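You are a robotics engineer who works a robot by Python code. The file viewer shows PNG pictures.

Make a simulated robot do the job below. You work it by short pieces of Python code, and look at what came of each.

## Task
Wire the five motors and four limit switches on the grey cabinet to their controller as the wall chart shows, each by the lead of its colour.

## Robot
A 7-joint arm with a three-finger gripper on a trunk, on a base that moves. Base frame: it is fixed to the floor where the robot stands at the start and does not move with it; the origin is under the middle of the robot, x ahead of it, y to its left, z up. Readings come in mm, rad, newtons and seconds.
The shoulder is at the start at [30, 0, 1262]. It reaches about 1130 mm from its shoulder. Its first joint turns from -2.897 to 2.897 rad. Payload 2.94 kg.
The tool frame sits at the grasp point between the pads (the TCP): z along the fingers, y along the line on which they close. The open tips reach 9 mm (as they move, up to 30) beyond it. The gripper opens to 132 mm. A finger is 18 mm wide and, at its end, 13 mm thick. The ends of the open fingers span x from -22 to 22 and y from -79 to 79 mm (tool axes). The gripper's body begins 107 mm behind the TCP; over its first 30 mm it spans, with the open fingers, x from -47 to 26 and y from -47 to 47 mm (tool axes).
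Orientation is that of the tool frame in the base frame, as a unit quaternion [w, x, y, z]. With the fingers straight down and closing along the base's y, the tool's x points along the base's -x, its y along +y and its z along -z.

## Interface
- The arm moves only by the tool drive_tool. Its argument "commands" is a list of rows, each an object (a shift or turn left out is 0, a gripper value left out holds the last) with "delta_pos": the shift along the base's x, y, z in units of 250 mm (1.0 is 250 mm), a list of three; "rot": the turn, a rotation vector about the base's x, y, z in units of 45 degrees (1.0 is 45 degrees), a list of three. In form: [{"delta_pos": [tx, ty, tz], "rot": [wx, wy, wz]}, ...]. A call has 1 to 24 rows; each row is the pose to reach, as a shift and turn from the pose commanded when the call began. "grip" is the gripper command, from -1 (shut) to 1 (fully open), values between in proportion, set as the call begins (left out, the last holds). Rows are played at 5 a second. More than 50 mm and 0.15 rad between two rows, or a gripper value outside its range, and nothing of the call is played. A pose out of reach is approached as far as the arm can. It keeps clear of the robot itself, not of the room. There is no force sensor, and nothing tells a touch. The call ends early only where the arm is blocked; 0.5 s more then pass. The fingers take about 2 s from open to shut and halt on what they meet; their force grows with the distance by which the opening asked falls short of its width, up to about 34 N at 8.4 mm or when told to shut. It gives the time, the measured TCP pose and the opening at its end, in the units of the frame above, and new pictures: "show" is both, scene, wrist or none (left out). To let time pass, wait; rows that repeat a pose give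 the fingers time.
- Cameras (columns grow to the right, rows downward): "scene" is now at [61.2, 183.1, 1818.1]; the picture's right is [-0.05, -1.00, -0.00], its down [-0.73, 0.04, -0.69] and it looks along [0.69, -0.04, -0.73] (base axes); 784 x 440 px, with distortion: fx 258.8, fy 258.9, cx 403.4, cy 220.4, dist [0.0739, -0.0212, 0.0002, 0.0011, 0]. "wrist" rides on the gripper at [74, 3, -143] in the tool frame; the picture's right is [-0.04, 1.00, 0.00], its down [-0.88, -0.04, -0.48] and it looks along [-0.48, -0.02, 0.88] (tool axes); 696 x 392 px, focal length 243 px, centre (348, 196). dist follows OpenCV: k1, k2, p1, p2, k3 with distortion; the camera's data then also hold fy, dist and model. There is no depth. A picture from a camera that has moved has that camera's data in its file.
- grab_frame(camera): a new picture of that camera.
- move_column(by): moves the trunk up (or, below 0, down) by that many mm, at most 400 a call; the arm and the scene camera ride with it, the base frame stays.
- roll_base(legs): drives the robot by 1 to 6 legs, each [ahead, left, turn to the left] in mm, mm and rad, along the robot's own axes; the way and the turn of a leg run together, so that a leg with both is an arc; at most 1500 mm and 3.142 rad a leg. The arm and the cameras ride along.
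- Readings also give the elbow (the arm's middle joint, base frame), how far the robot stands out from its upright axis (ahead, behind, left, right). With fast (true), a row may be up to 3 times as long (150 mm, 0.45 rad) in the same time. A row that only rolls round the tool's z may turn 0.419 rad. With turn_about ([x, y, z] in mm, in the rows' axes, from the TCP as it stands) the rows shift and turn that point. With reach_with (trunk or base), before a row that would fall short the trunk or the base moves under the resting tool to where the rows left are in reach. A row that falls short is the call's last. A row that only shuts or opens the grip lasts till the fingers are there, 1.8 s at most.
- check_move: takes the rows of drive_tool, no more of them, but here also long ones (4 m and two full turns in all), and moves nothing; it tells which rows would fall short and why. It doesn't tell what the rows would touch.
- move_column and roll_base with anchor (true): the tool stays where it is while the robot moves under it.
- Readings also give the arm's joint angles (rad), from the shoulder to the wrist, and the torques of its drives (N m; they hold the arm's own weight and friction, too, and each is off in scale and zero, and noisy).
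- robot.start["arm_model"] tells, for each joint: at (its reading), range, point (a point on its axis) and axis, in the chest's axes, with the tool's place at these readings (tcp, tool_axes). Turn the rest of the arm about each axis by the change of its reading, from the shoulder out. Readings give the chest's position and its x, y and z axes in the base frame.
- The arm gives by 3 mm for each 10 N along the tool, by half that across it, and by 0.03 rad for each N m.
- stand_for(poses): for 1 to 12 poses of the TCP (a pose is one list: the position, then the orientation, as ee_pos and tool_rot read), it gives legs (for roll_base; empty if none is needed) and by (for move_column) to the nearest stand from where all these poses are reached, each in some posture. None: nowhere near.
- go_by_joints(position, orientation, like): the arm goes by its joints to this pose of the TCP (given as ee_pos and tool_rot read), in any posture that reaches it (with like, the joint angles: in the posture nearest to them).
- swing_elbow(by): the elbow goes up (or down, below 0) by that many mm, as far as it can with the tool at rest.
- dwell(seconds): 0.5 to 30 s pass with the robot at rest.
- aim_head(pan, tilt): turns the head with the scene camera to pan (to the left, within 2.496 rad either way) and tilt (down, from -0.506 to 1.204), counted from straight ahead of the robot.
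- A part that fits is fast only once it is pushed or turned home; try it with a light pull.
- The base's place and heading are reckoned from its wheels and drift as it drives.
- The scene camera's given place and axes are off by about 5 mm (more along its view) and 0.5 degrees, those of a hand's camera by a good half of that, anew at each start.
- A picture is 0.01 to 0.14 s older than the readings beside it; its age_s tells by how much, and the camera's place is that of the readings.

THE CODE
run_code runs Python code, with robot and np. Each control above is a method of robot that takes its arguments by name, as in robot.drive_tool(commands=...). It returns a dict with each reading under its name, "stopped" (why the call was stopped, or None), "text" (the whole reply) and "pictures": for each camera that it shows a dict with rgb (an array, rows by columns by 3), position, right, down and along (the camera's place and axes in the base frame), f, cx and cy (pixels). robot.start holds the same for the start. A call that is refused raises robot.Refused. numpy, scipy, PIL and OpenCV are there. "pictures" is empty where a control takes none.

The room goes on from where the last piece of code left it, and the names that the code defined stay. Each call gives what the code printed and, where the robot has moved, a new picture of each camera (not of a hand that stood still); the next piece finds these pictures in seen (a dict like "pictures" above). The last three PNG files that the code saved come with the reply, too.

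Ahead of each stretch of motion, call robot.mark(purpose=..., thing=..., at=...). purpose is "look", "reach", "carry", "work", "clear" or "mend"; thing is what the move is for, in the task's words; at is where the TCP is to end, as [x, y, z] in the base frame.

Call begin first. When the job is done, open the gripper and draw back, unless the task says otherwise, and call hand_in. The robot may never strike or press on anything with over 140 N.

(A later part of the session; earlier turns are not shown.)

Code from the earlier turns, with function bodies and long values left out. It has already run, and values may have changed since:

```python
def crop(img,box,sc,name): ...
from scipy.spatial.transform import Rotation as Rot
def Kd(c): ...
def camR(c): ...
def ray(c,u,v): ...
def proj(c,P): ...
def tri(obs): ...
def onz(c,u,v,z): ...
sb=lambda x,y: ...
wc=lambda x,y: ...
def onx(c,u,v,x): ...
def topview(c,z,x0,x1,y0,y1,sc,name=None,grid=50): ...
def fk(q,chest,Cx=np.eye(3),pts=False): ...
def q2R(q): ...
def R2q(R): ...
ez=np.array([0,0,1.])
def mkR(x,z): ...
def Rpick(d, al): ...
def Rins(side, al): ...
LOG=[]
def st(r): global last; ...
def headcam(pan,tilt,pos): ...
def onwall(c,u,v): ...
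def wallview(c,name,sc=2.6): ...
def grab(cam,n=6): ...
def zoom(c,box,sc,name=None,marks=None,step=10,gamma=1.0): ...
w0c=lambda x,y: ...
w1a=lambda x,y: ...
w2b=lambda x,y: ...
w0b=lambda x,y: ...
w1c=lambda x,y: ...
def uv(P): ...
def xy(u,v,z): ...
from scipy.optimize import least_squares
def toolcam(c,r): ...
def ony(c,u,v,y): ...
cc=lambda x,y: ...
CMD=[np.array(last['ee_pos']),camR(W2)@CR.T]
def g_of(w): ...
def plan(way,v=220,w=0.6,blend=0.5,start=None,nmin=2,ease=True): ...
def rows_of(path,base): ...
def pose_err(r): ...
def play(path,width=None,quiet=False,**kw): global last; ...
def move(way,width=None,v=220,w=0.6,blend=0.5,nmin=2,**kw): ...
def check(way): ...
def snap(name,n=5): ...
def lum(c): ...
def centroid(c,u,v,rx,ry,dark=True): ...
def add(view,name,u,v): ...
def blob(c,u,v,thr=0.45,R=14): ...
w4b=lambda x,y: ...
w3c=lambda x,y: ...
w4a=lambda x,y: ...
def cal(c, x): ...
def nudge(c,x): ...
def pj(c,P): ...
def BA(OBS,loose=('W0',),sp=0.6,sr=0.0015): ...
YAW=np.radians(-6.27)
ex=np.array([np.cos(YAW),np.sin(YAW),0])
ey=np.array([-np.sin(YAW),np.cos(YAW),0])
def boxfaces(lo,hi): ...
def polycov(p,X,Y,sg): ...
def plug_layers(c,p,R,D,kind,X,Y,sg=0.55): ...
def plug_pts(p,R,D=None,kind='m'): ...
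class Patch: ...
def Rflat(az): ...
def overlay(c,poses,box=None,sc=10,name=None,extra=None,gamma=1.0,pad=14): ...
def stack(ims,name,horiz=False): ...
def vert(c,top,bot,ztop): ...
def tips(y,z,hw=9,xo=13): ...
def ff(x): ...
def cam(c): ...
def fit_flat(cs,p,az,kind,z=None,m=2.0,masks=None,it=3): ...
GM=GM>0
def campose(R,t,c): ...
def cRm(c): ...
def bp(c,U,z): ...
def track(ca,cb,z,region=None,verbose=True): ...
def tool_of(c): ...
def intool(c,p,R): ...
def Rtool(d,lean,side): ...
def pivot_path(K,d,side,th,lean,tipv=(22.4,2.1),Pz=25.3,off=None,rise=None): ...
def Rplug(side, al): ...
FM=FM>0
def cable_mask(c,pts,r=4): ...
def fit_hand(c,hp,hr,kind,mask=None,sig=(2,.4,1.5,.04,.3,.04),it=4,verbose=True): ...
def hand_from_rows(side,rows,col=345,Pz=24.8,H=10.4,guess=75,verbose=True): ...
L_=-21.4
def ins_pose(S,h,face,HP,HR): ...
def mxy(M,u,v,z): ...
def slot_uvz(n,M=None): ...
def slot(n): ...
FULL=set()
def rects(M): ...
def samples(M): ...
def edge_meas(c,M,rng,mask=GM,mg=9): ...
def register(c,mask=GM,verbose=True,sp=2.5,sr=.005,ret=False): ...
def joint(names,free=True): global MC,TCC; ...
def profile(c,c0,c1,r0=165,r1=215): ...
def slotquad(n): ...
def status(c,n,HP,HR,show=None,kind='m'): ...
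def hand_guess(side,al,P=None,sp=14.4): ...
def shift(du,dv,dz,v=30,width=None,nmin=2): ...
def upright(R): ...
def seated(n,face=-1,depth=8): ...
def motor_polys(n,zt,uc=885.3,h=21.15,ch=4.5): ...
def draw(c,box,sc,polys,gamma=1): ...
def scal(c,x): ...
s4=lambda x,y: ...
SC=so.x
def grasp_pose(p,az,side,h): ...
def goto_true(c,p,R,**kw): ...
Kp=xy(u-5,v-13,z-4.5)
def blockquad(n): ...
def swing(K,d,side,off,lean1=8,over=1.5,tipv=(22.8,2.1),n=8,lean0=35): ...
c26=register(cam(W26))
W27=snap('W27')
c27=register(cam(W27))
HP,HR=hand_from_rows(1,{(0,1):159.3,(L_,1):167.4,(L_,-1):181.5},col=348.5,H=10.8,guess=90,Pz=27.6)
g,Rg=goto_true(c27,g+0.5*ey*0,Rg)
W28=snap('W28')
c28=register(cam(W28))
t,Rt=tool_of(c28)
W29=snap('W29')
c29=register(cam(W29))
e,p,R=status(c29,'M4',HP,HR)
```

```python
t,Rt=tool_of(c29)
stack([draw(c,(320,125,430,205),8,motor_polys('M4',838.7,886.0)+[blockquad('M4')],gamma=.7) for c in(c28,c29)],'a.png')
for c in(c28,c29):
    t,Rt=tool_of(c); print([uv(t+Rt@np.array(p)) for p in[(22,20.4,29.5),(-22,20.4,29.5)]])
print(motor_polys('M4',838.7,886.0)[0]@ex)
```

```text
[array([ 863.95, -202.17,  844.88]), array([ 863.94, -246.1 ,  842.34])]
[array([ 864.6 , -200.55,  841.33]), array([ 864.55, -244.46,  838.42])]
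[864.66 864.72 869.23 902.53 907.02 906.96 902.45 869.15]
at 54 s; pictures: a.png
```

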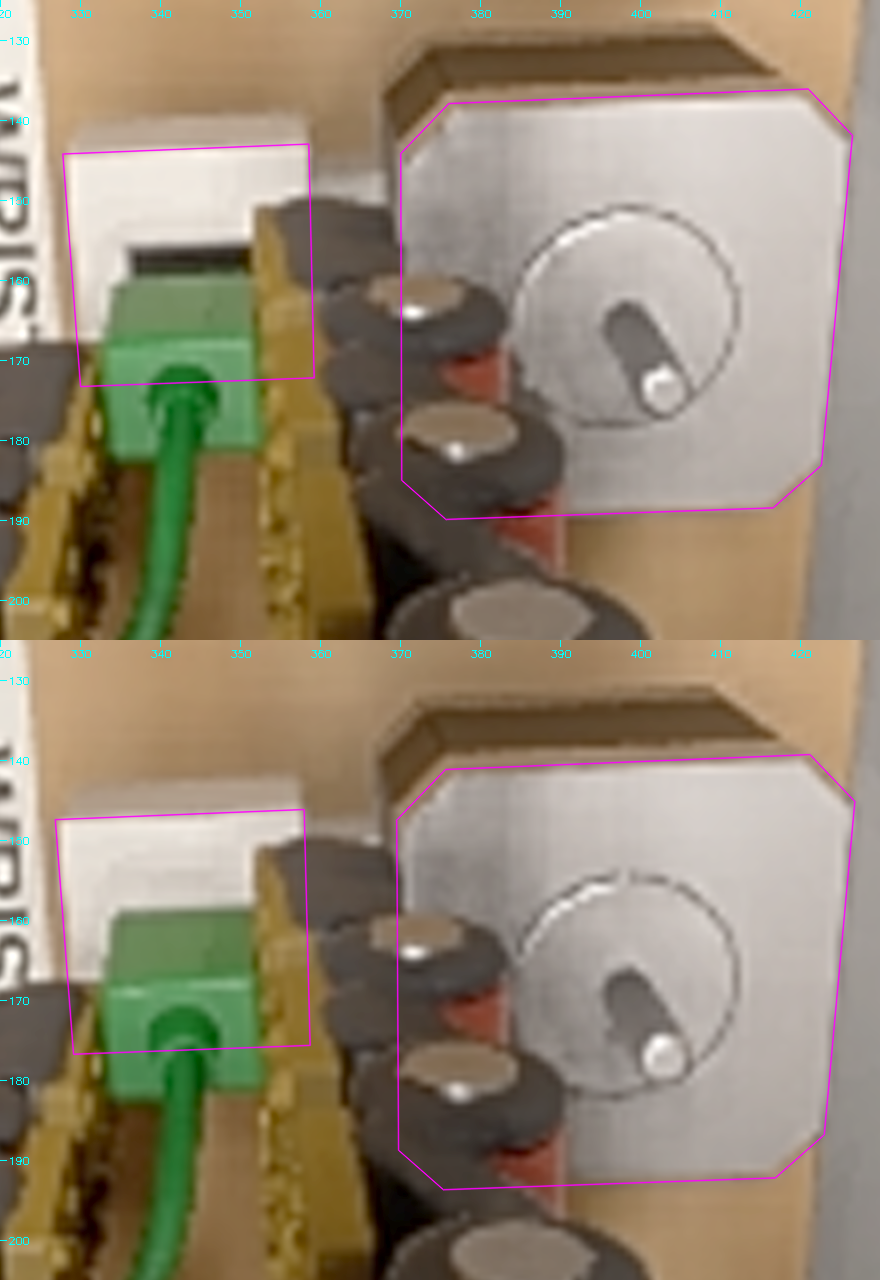

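```python
def about_tip(rv,HP,HR,base=None):
    p,R=base or CMD; Q=Rot.from_rotvec(rv).as_matrix(); tip=p+R@(HP+HR[:,0]*8); return tip+Q@(p-tip),Q@R
pn,Rn=about_tip(-np.radians(2.5)*ey,HP,HR); pn=pn-0.6*ex+0.1*ey
play([(pn+1.5*ez,Rn),(pn+0.5*ez,Rn),(pn-3*ez,Rn),(pn-6.5*ez,Rn),(pn-10*ez,Rn)])
W30=snap('W30'); c30=register(cam(W30)); print(last['joint torques']); profile(W30,347,350,150,200)
e,p,R=status(c30,'M4',HP,HR)
overlay(c30,[(p,R,'m')],box=(318,135,378,195),sc=9,name='a.png',gamma=.7,extra=[blockquad('M4'),slotquad('M4')]);
```

```text
t 55.0 uvz [ 842.29 -225.76  861.7 ] err [-0.27 -1.64  4.79] [-0.14  0.24 -0.07] grip 15.4 q [0.52 0.65 0.42 1.3  0.12 0.76 1.08]
reg n 214 med px 0.14 corr [ 1.22 -0.4  -0.71] [-0.19  0.08 -0.01]
[-0.97, -24.88, -20.56, -9.99, 0.11, -0.32, -0.22]
edges col 348.5: 155.1(12) 156.9(15) 158.5(163) 160.0(22) 166.0(12) 167.4(62) 168.6(66) 173.1(13) 180.4(25) 181.6(34)
tip-slot uvz [ 0.53 -0.14 -4.52] tilt u,v deg 2.4 0.0 twist -0.0 tool-cmd [-0.44 -0.19  4.89]
at 55 s; pictures: scene, wrist, a.png
```

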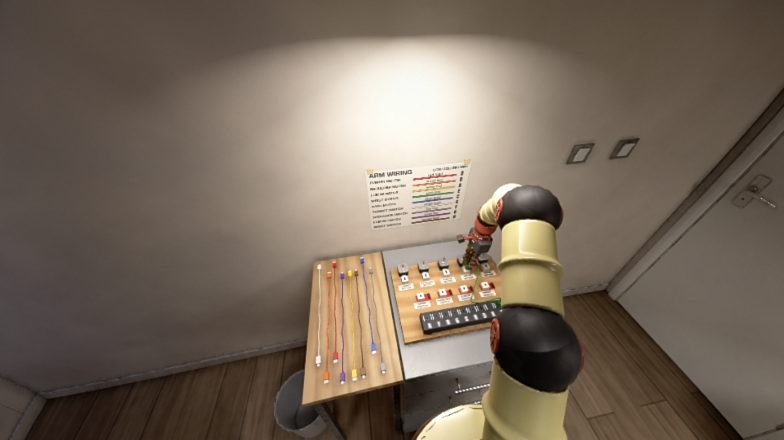

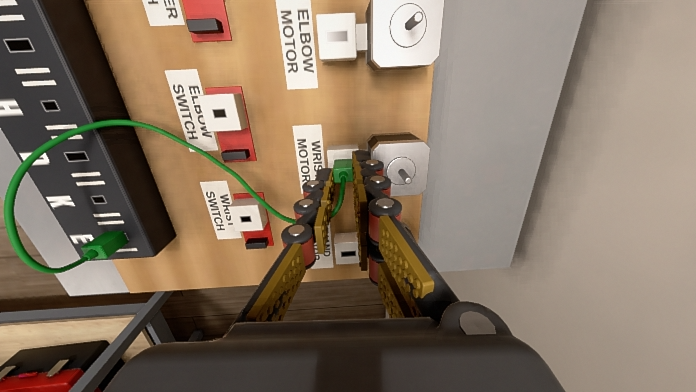

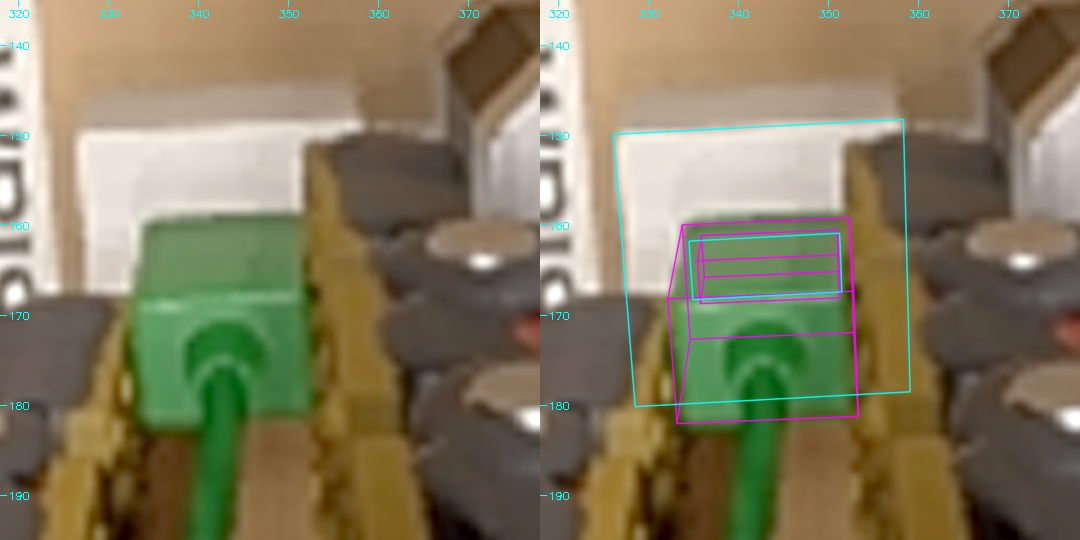

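```python
robot.mark(purpose='work',thing='green plug home in the wrist motor socket',at=(CMD[0]-8*ez).tolist())
p0=CMD[0].copy(); play([(p0-3*ez,CMD[1]),(p0-6*ez,CMD[1]),(p0-8*ez,CMD[1])])
W31=snap('W31'); c31=register(cam(W31)); print(last['joint torques']); profile(W31,347,350,150,200)
e,p,R=status(c31,'M4',HP,HR)
overlay(c31,[(*seated('M4',1),'m')],box=(318,135,378,195),sc=9,name='a.png',gamma=.7,extra=[blockquad('M4')]);
```

```text
t 55.7 uvz [ 842.69 -225.72  861.2 ] err [ 0.13 -1.59 12.29] [ 0.03  0.09 -0.08] grip 15.4 q [0.52 0.66 0.42 1.29 0.12 0.76 1.07]
reg n 211 med px 0.15 corr [ 0.67  0.24 -0.89] [-0.22  0.25  0.08]
[0.0, -17.95, -14.81, -7.2, 0.04, -0.92, -0.21]
edges col 348.5: 150.6(26) 155.4(12) 157.0(20) 158.5(171) 160.0(25) 166.1(13) 167.4(57) 168.6(58) 173.4(13) 180.4(23) 181.6(33)
tip-slot uvz [ 1.   -0.09 -5.57] tilt u,v deg 2.3 0.1 twist -0.0 tool-cmd [ 0.11 -0.21 11.83]
at 56 s; pictures: scene, wrist, a.png
```

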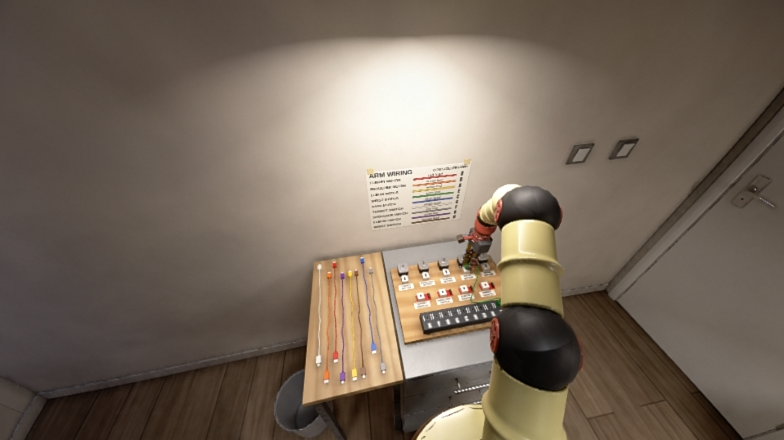

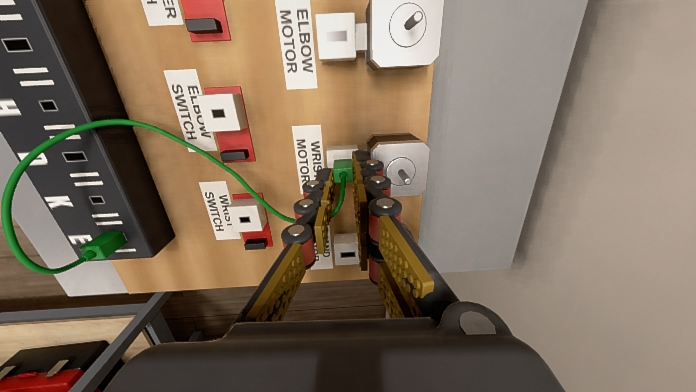

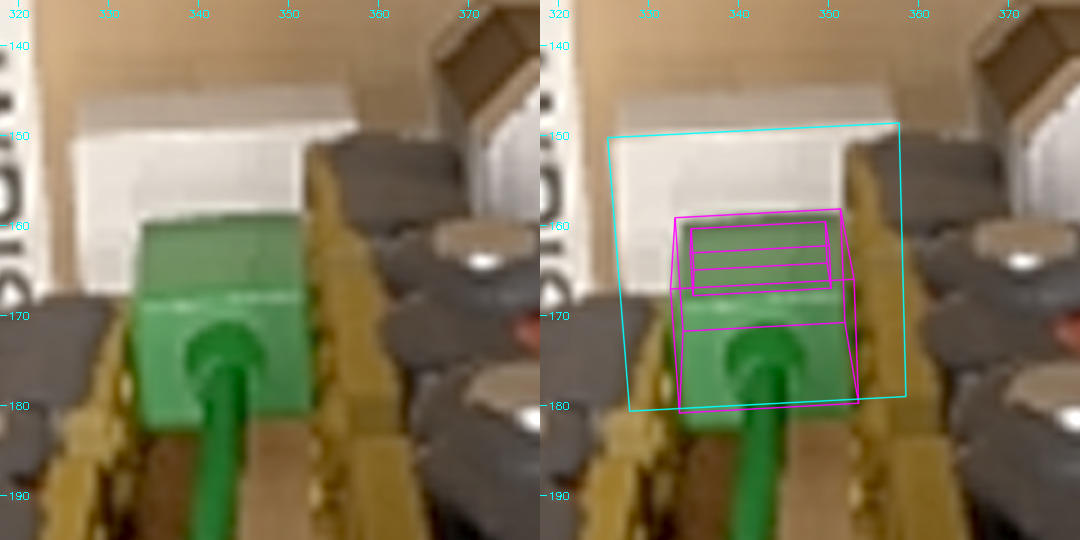

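```python
shift(0,0,13.5,v=45)
W32=snap('W32'); c32=register(cam(W32)); print(last['joint torques']); e,p,R=status(c32,'M4',HP,HR)
robot.mark(purpose='clear',thing='green plug in the wrist motor',at=(CMD[0]+90*ez+130*ey).tolist())
p0=CMD[0]-1.5*ez-2.2*ex
Rl=Rtool(ey,0,1)
play([(p0+ex,CMD[1]),(p0,CMD[1]),(p0,CMD[1])]+plan([(p0+75*ez-2*ex,None),(xy(820,-110,925),Rl)],v=160,start=(p0,CMD[1])),width=20.5)
FULL.add('M4')
W33=snap('W33'); c33=register(cam(W33))
stack([overlay(c33,[(*seated('M4',1),'m')],sc=12,gamma=.7,pad=9),overlay(c31,[(*seated('E'),'m')],sc=9,gamma=.7,pad=7)],'a.png')
```

```text
t 56.5 uvz [ 842.76 -225.41  861.3 ] err [ 0.2  -1.29 -1.11] [-0.3   0.23 -0.08] grip 15.4 q [0.52 0.64 0.42 1.31 0.11 0.75 1.08]
reg n 212 med px 0.16 corr [ 0.83  0.69 -0.9 ] [-0.09  0.2   0.03]
[-1.02, -31.26, -24.68, -10.7, 0.38, 0.89, -0.2]
tip-slot uvz [ 1.06  0.03 -5.75] tilt u,v deg 2.2 -0.1 twist -0.0 tool-cmd [ 0.27  0.14 -1.8 ]
t 59.2 uvz [ 818.41 -110.88  926.5 ] err [-1.59 -0.88  1.5 ] [ 0.   -0.   -0.05] grip 19.9 q [0.33 0.44 0.44 1.48 0.   0.78 1.35]
reg n 308 med px 0.13 corr [ 1.28  0.72 -0.21] [-0.28  0.2  -0.03]
at 59 s; pictures: scene, wrist, a.png
```

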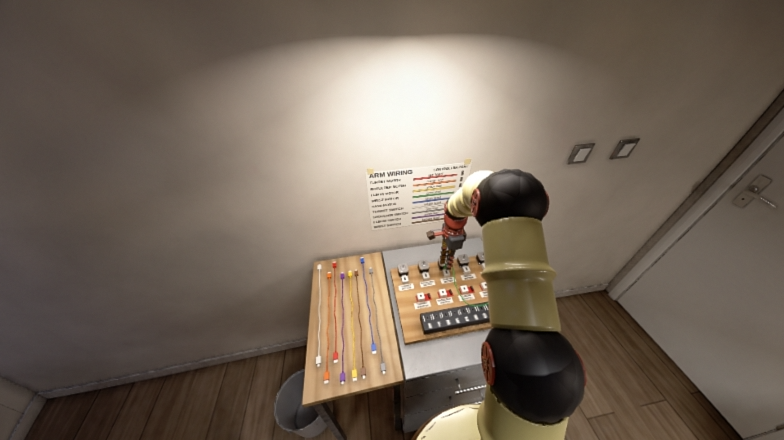

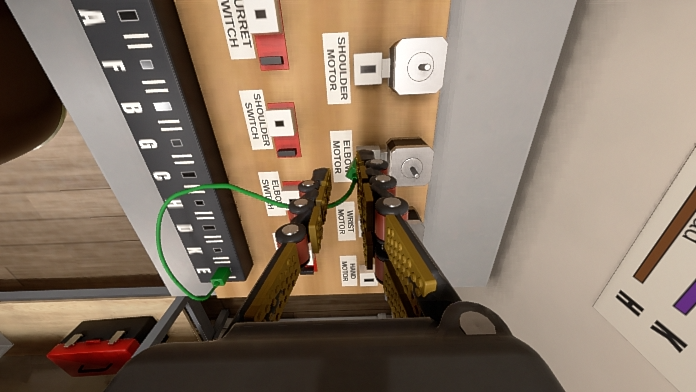

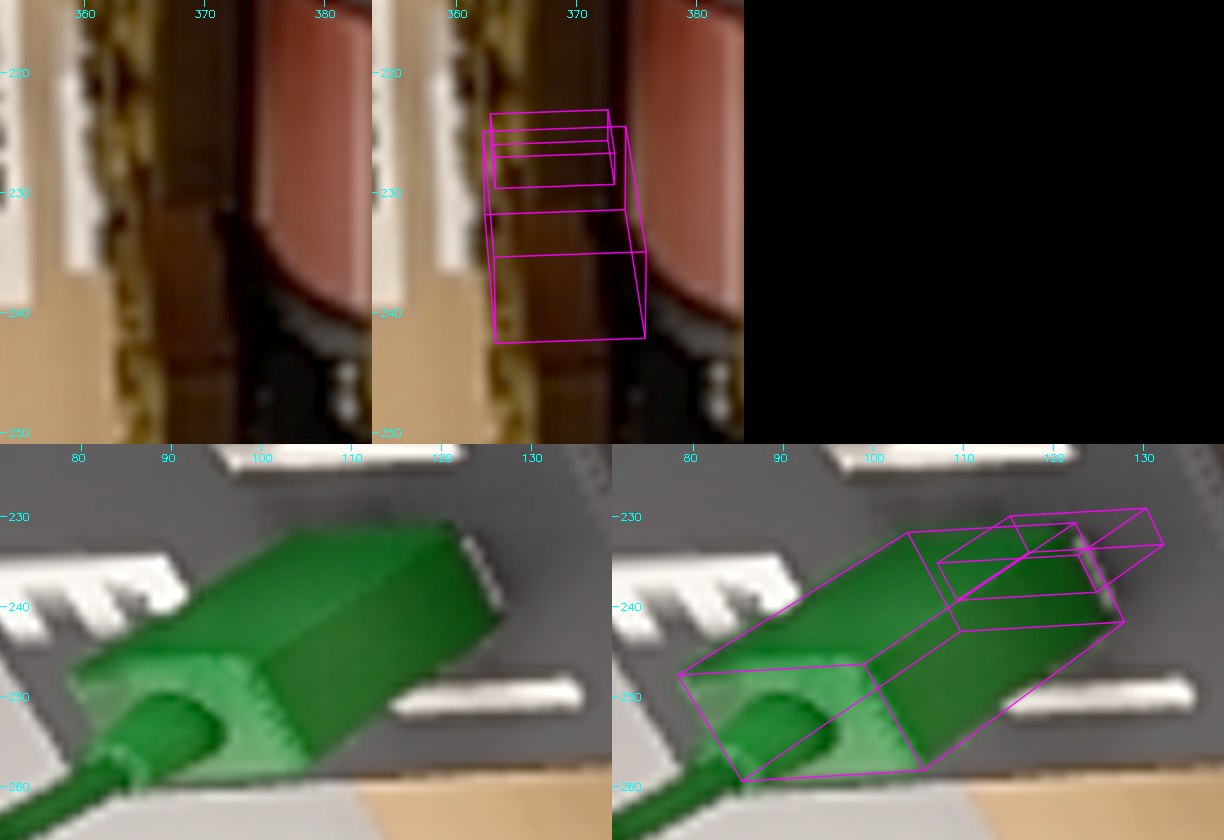

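```python
FULL.discard('M4')
S5=grab('scene',4)
stack([zoom(W33,(250,135,400,250),7,gamma=.7),zoom(S5,(415,235,500,320),9.5)],'a.png',True)
stack([zoom(W32,(260,150,380,250),7,gamma=.7)],'b.png',True)
```

```text
at 59 s; pictures: a.png, b.png
```

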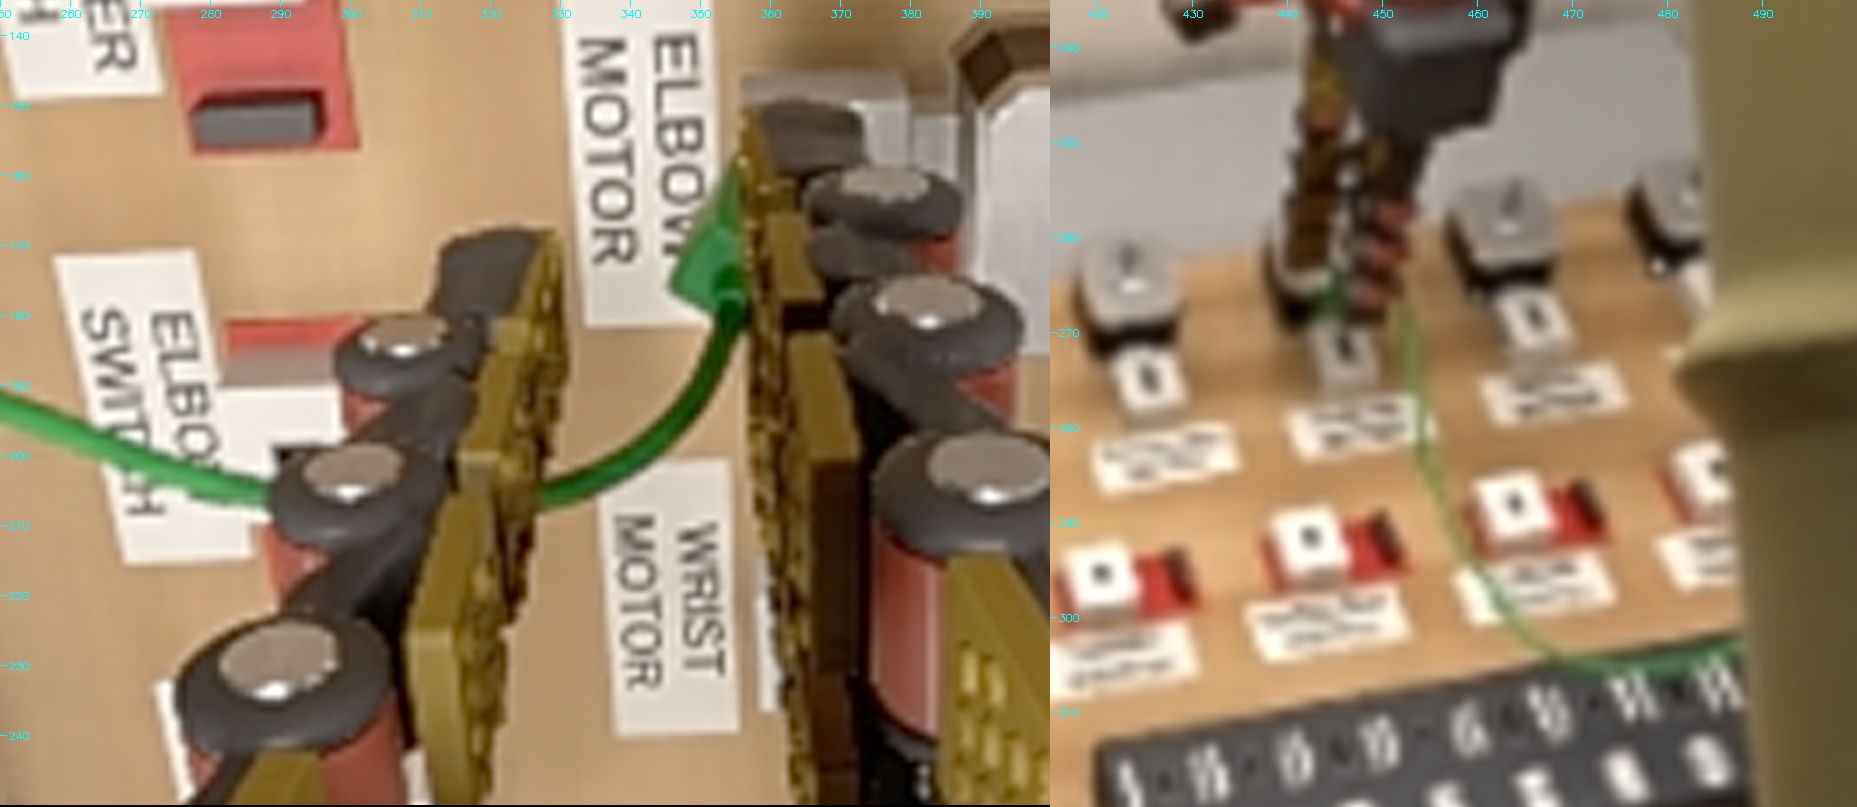

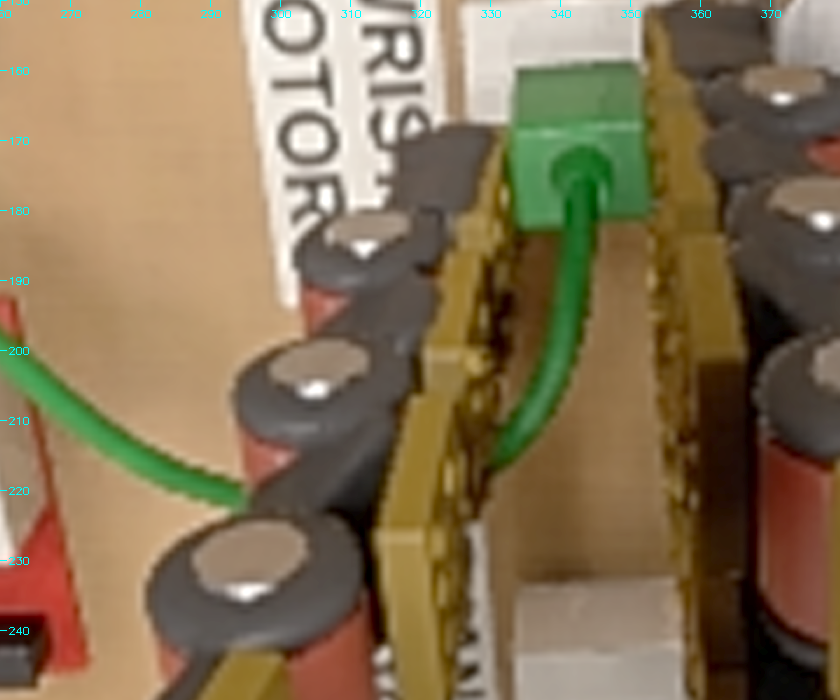

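```python
cs=scal(S5,SC); t,Rt=tool_of(c33)
for a,b in[((354.5,175),(445,264.5)),((354.5,175),(444.5,267))]:
    P,e=tri([(c33,*a),(cs,*b)]); print(uv(P),e,'in tool',Rt.T@(P-t))
print('finger ends in scene',proj(cs,[t+Rt@np.array(p) for p in[(0,-16,30),(13,16,30),(-13,16,30),(6,7,40),(2,10,60)]]))
for d in(180,200,220,240,260):
    o,r=ray(c33,354.5,175); P=o+r*d; print(d,uv(P),proj(cs,P)[0],Rt.T@(P-t))
print(LOG[-1]['text'])
stack([zoom(W33,(335,148,370,190),22,gamma=.7,step=5),zoom(S5,(435,252,460,280),30,gamma=.7,step=5)],'a.png',True)
```

```text
[ 827.8  -109.64  889.27] [1.07 1.07] in tool [ 0.16  8.64 36.39]
[ 827.57 -112.05  875.43] [4.39 4.39] in tool [-2.22  8.44 50.25]
finger ends in scene [[447.48 268.24]
 [441.75 262.43]
 [447.95 261.43]
 [443.88 265.49]
 [444.09 267.85]]
180 [ 827.76 -104.26  904.38] [444.36 262.19] [ 5.51  8.55 21.27]
200 [ 827.93 -112.21  886.03] [445.75 264.76] [-2.4   8.78 39.64]
220 [ 828.11 -120.16  867.68] [447.11 267.26] [-10.31   9.01  58.01]
240 [ 828.28 -128.12  849.33] [448.44 269.7 ] [-18.22   9.24  76.38]
260 [ 828.45 -136.07  830.98] [449.74 272.09] [-26.12   9.47  94.75]
time: 59.2
ee_pos: [801.4, -199.6, 926.5]
tool_rot: [0.0, 0.745, 0.667, 0.0]
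grip_width: 19.9
joint angles: [0.33, 0.438, 0.443, 1.48, 0.0, 0.775, 1.349]
joint torques: [0.61, -25.5, -24.05, -11.96, 0.03, -0.05, -0.25]
elbow: [493.9, -93.0, 1463.0]
joints allow a turn about the tool's z of: [1.571, -4.363]
trunk travel left (down, up): [-215.0, 325.0]
robot x, y, heading: [188.6, 1.4, -0.003]
stands out: [679.0, 284.0, 273.0, 270.0]
chest position: [190.1, -0.4, 1149.4]
chest axes: [[1.0, -0.001, -0.0051], [0.001, 1.0, 0.0007], [0.0051, -0.0007, 1.0]]
head pan, tilt: [-0.302, 0.721]
at 59 s; pictures: a.png
```

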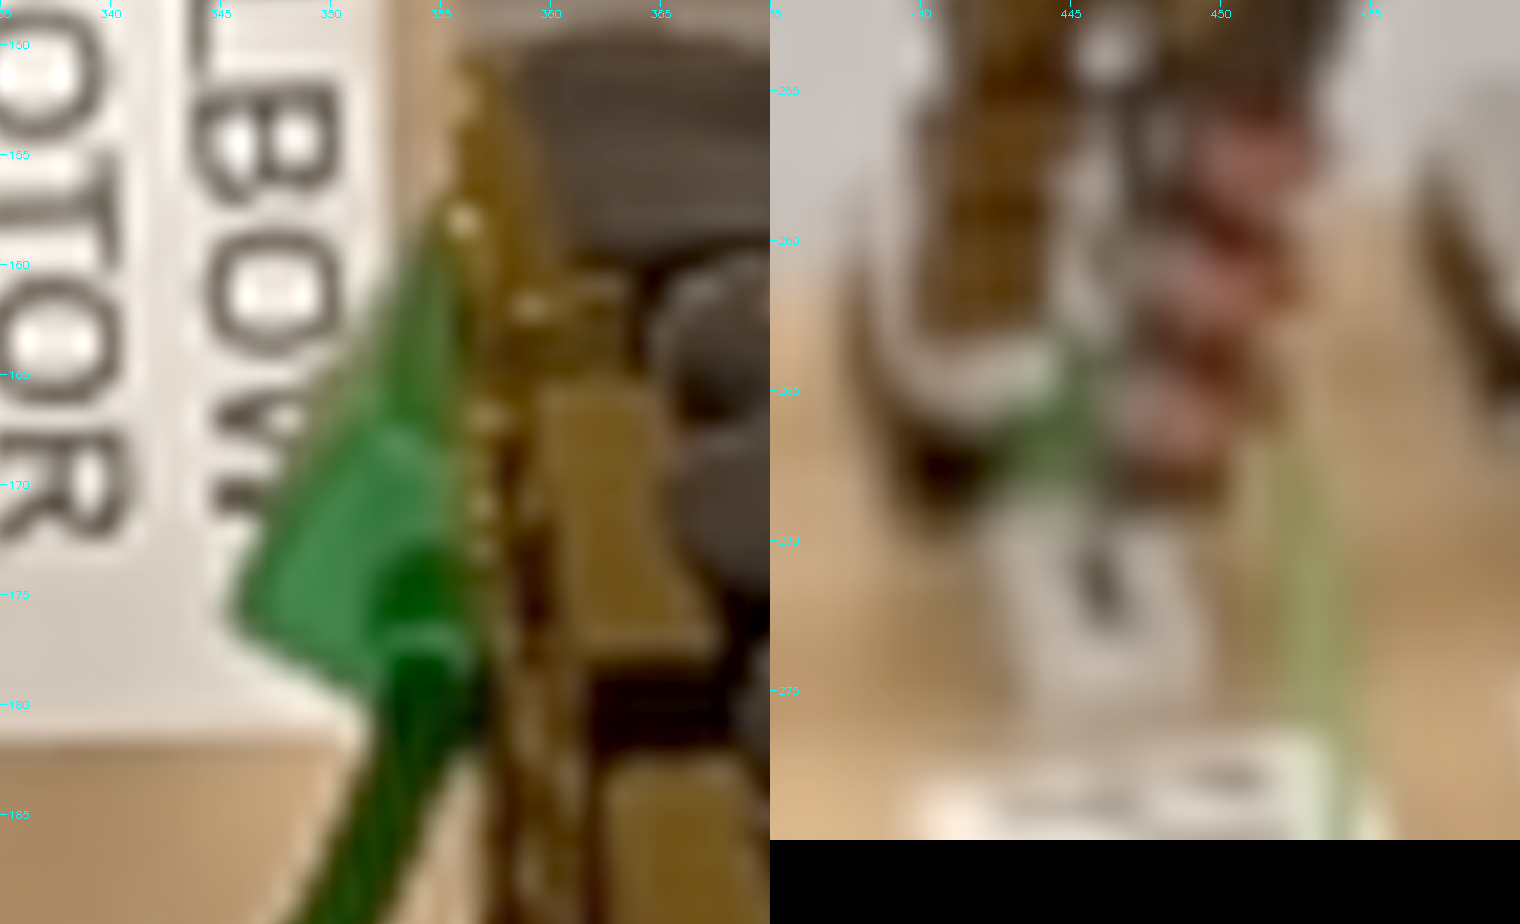

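```python
robot.mark(purpose='mend',thing='green plug, laid down for a new grip',at=xy(786,-135,845).tolist())
move([(CMD[0]-30*ex-15*ez,None),(CMD[0]-32*ex-60*ez,None)],v=70)
W34=snap('W34'); c34=register(cam(W34)); S6=grab('scene',3)
stack([zoom(W34,(250,125,400,240),5,gamma=.7),zoom(S6,(415,245,490,320),8)],'a.png',True)
```

```text
t 61.4 uvz [ 787.97 -109.5   867.  ] err [-0.03  0.5   2.  ] [ 0.09 -0.08 -0.05] grip 19.9 q [0.34 0.45 0.52 1.54 0.   0.63 1.34]
reg n 292 med px 0.13 corr [ 1.52  0.44 -0.21] [-0.15 -0.    0.01]
at 61 s; pictures: scene, wrist, a.png
```

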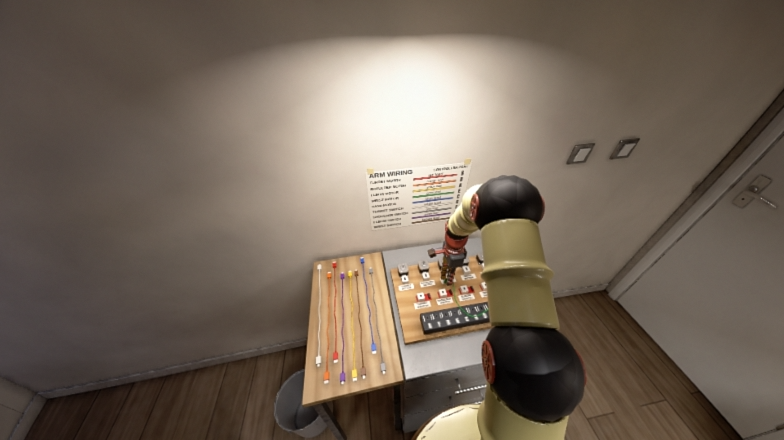

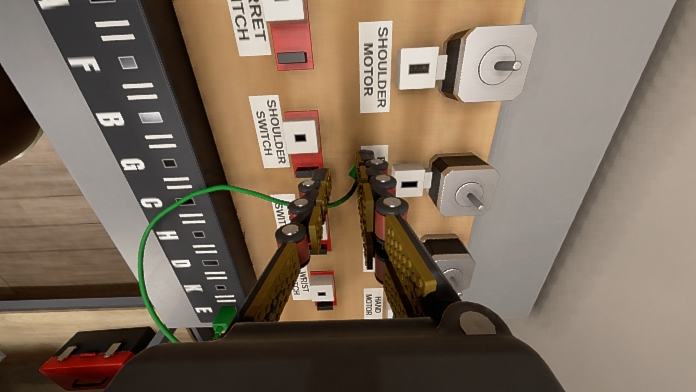

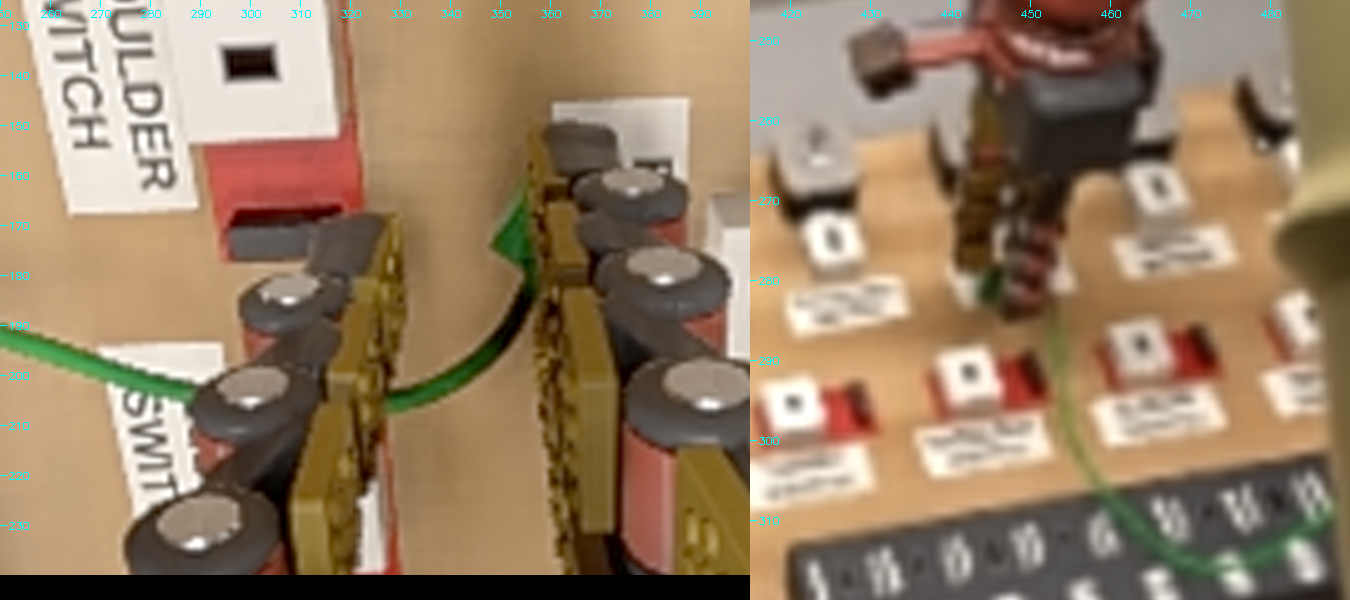

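```python
move([(CMD[0]-9*ez-4*ey,None),(CMD[0]-22*ez-28*ey+3*ex,None)],v=35)
W35=snap('W35'); c35=register(cam(W35)); S6=grab('scene',3)
stack([zoom(W35,(250,105,400,240),5,gamma=.7),zoom(S6,(415,245,490,320),8)],'a.png',True)
```

```text
t 63.4 uvz [ 789.59 -138.9   844.1 ] err [-1.41 -0.9   1.1 ] [ 0.09 -0.08 -0.05] grip 19.9 q [0.39 0.5  0.52 1.5  0.01 0.62 1.29]
reg n 277 med px 0.16 corr [1.21 1.11 0.24] [-0.2   0.12 -0.02]
at 64 s; pictures: scene, wrist, a.png
```

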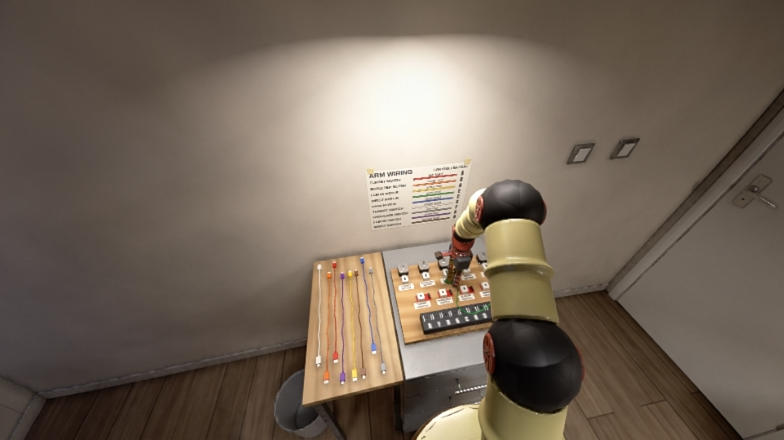

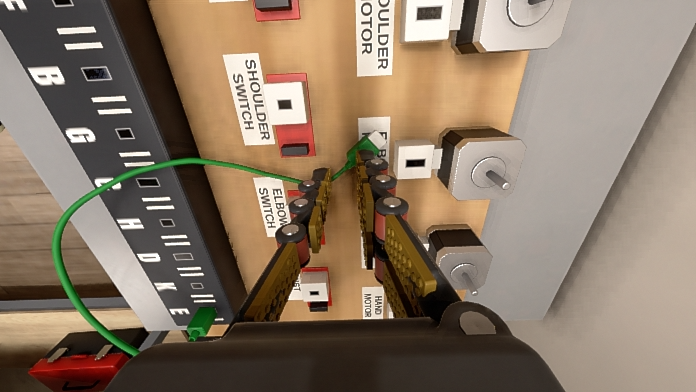

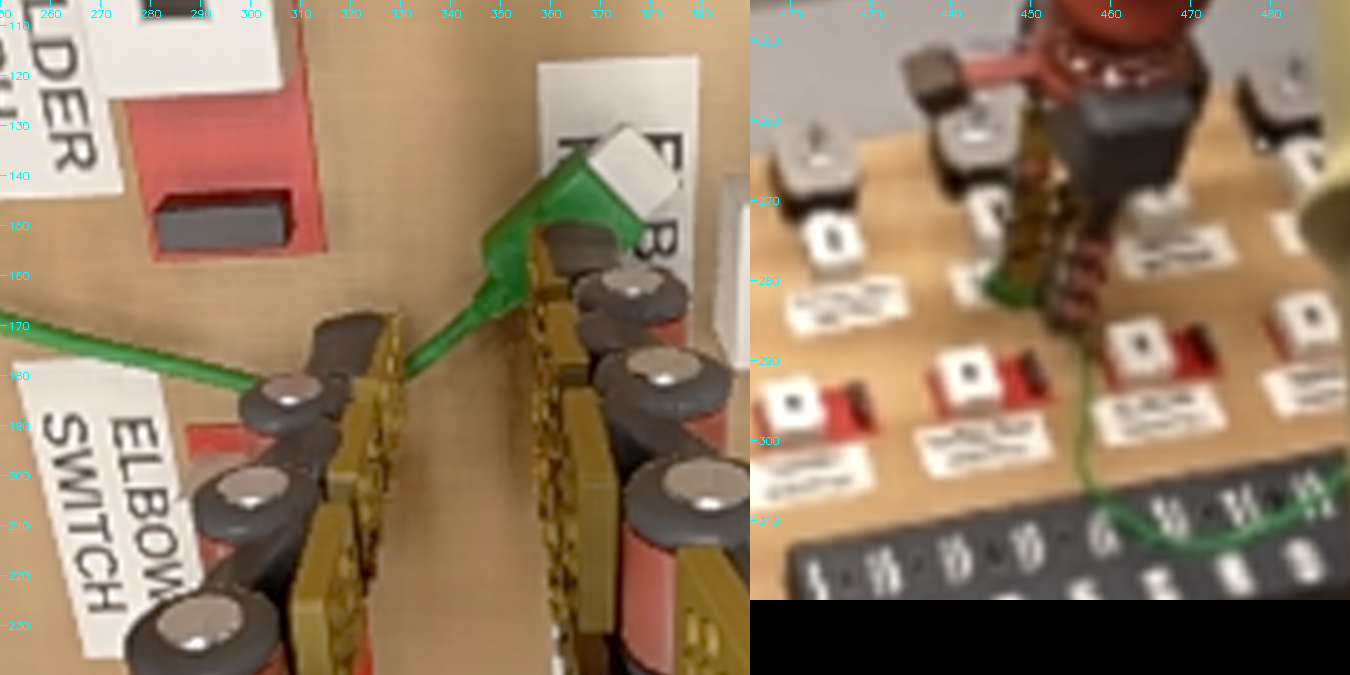

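```python
BZ=797.4
pg=bp(c35,[(371.5,143.5)],BZ+8)[0]; pg[2]=BZ+5.4
pg,azg=fit_flat([c35],pg,YAW+np.radians(47),'m',z=BZ+5.4,masks=[GM]); print(uv(pg),np.degrees(azg-YAW))
g,Rg=grasp_pose(pg,azg,-1,0)
for nm_,p in dict(A=(22,23,30),B=(-22,23,30),T1=(9,-23,30),T2=(-9,-23,30),Bk=(-22,28,3)).items(): print(nm_,uv(g+Rg@np.array(p)))
robot.mark(purpose='mend',thing='green plug, gripped anew',at=g.tolist())
g,Rg=grasp_pose(pg,azg,-1,30)
way=[(CMD[0]+40*ez,None),(g+22*ez,Rtool(Rflat(YAW+np.radians(165))[:,0],0,1)),(g,Rg)]; check(way); move(way,v=90,w=.7,width=23)
W36=snap('W36'); c36=register(cam(W36)); pg,azg=fit_flat([c36],pg,azg,'m',z=BZ+5.4); print(uv(pg),np.degrees(azg-YAW),intool(c36,pg,Rflat(azg))[0])
overlay(c36,[(pg,Rflat(azg),'m')],sc=8,pad=16,name='a.png',gamma=.8);
```

```text
[ 813.93 -114.05  802.8 ] 42.05383618051255
A [ 766.59 -125.78  797.5 ]
B [799.26 -96.31 797.5 ]
T1 [ 807.06 -151.23  797.5 ]
T2 [ 820.42 -139.17  797.5 ]
Bk [795.91 -92.59 824.5 ]
every row is in reach
t 68.0 uvz [ 796.69 -127.45  859.5 ] err [-1.65  0.67  2.  ] [ 0.1   0.05 -0.15] grip 22.8 q [ 0.37  0.48  0.52  1.49  0.01  0.65 -0.99]
reg n 274 med px 0.09 corr [-2.43 -0.95 -0.63] [ 0.12  0.03 -0.35]
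[ 813.99 -117.57  802.8 ] 33.989437890642634 [-19.64  -3.87  56.68]
at 68 s; pictures: scene, wrist, a.png
```

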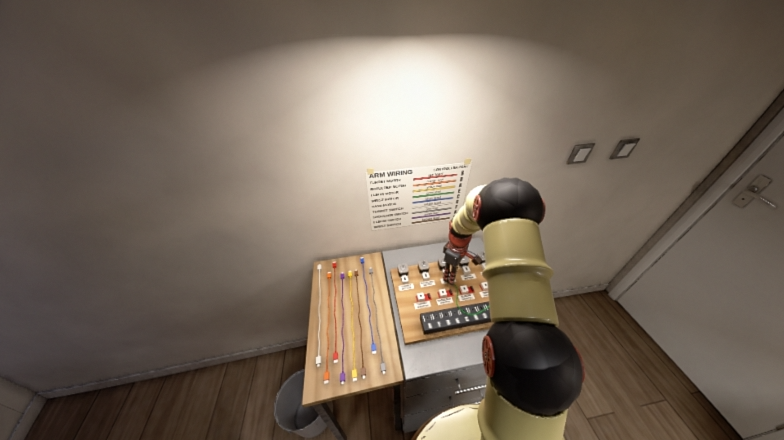

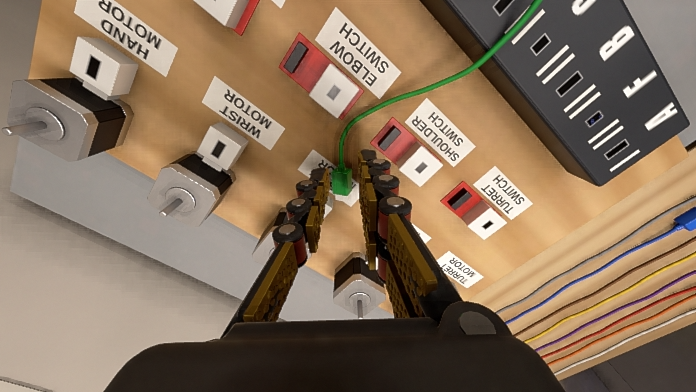

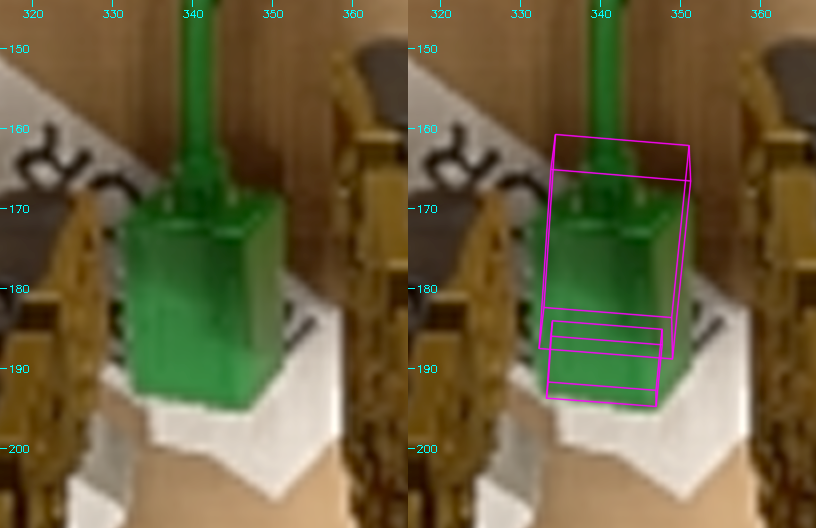

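```python
def rest_pose(x,z):
    R=Rot.from_euler('ZYX',[x[2],x[3],x[4]]).as_matrix(); p=np.array([x[0],x[1],0.]); p[2]=z-plug_pts(p,R)[:,2].min()+x[5]; return p,R
def fit_rest(c,x,z,kind,mask=None,sig=(9,9,.5,.2,.6,.3)):
    x=np.array(x,float); x0=x.copy()
    for k in range(4):
        q=Patch(c,*rest_pose(x,z),kind,m=4 if k==0 else 2.5,mask=mask); q.res(*rest_pose(x,z),upd=k>0)
        so=least_squares(lambda y:np.r_[q.res(*rest_pose(y,z)),(y-x0)/sig],x,x_scale=[1,1,.05,.05,.05,1],max_nfev=25); x=so.x
    p,R=rest_pose(x,z); print(uv(p),'az,pitch,roll',np.degrees([x[2]-YAW,x[3],x[4]]),'rms %.2f'%np.sqrt(np.mean(so.fun**2))); return p,R,x
P=bp(c36,[(341,191)],BZ+7)[0]; out=[]
for roll in(25,-25):
    p,R,x=fit_rest(c36,[P[0],P[1],YAW+np.radians(38),0,np.radians(roll),0],BZ,'m'); out.append(overlay(c36,[(p,R,'m')],sc=9,pad=8,gamma=.8))
P=bp(c35,[(371.5,143.5)],BZ+8)[0]; p,R,x=fit_rest(c35,[P[0],P[1],YAW+np.radians(42),0,np.radians(20),0],BZ,'m',mask=GM); out.append(overlay(c35,[(p,R,'m')],sc=7,pad=8,gamma=.8))
stack(out,'a.png')
```

```text
[ 817.87 -113.54  804.34] az,pitch,roll [39.49  0.35 20.92] rms 1.13
[ 817.86 -113.49  804.29] az,pitch,roll [39.59  0.6  19.91] rms 1.13
[ 813.92 -113.99  803.07] az,pitch,roll [41.83 -0.91 -0.93] rms 0.97
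at 68 s; pictures: a.png
```

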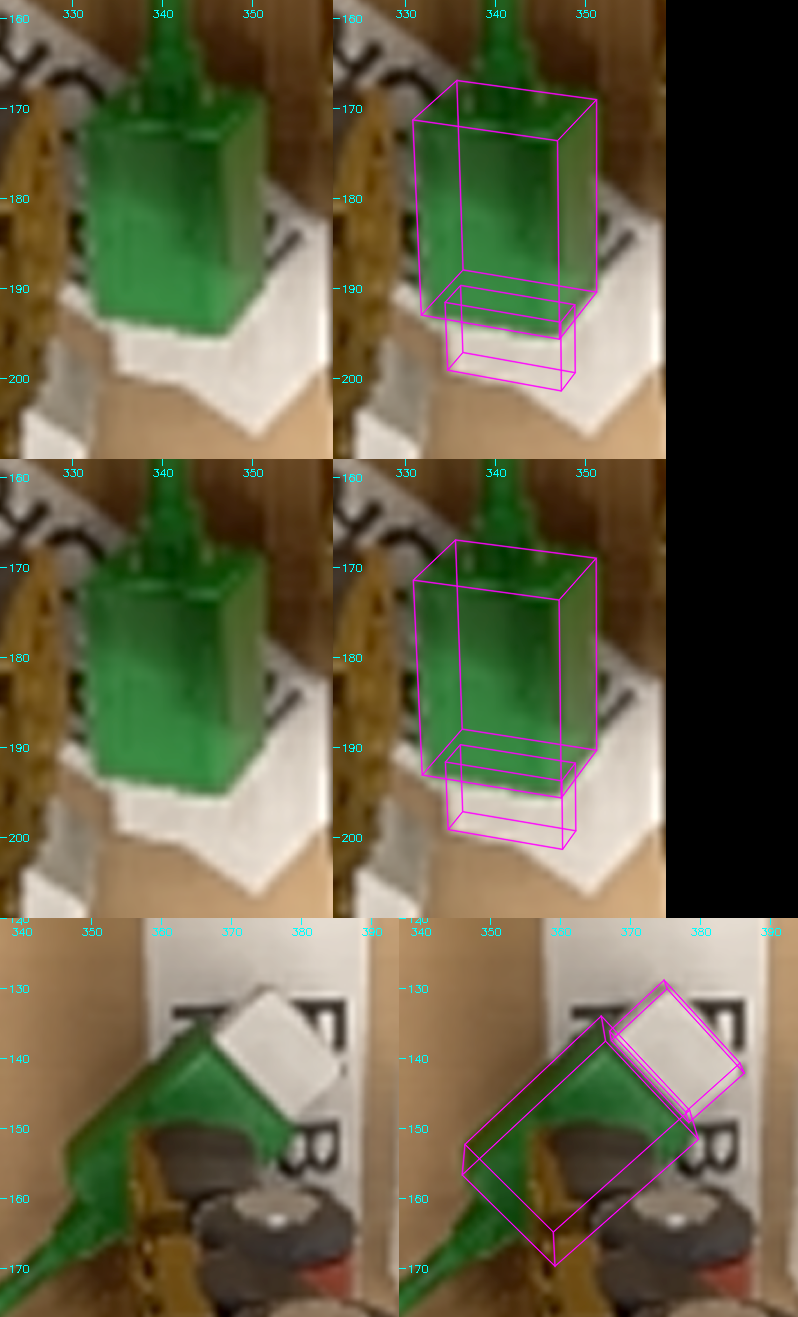

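```python
pg=xy(817.9,-113.5,BZ+5.4); azg=YAW+np.radians(39.5); pg=pg+Rflat(azg)[:,1]*1.0
g,Rg=grasp_pose(pg,azg,-1,3.5); print('true-cmd',uv(tool_of(c36)[0]-CMD[0])); g,Rg=goto_true(c36,g,Rg)
move([(g+14*ez,Rg),(g,Rg)],v=50,w=.4)
p0=CMD[0].copy()
play([(p0,CMD[1])]*4+[(p0-2*ez,CMD[1]),(p0-3.8*ez,CMD[1])],width=15)
W37=snap('W37'); c37=register(cam(W37)); print('tool',uv(tool_of(c37)[0]),last['joint torques'])
p,R,x=fit_rest(c37,[pg[0],pg[1],azg,0,np.radians(5),0],BZ,'m',mask=FM); print(intool(c37,p,R)[0])
overlay(c37,[(p,R,'m')],sc=8,pad=16,name='a.png',gamma=.8);
```

```text
true-cmd [-1.61  0.19  1.94]
t 69.2 uvz [ 800.4  -126.44  832.1 ] err [-2.28 -0.17  3.04] [ 0.05 -0.21  0.11] grip 22.8 q [ 0.36  0.53  0.53  1.47 -0.    0.61 -0.95]
t 71.0 uvz [ 799.26 -127.07  830.9 ] err [-3.41 -0.79  5.64] [0.13 0.19 0.36] grip 15.3 q [ 0.36  0.54  0.53  1.46  0.    0.61 -0.95]
reg n 253 med px 0.09 corr [-2.25 -0.36 -0.06] [ 0.02 -0.06 -0.07]
tool [ 799.89 -127.22  831.31] [-1.17, -21.99, -18.93, -9.05, 0.09, -0.88, -0.19]
[ 818.17 -112.39  802.99] az,pitch,roll [37.34  2.17  0.42] rms 0.94
[-23.54  -0.47  28.31]
at 71 s; pictures: scene, wrist, a.png
```

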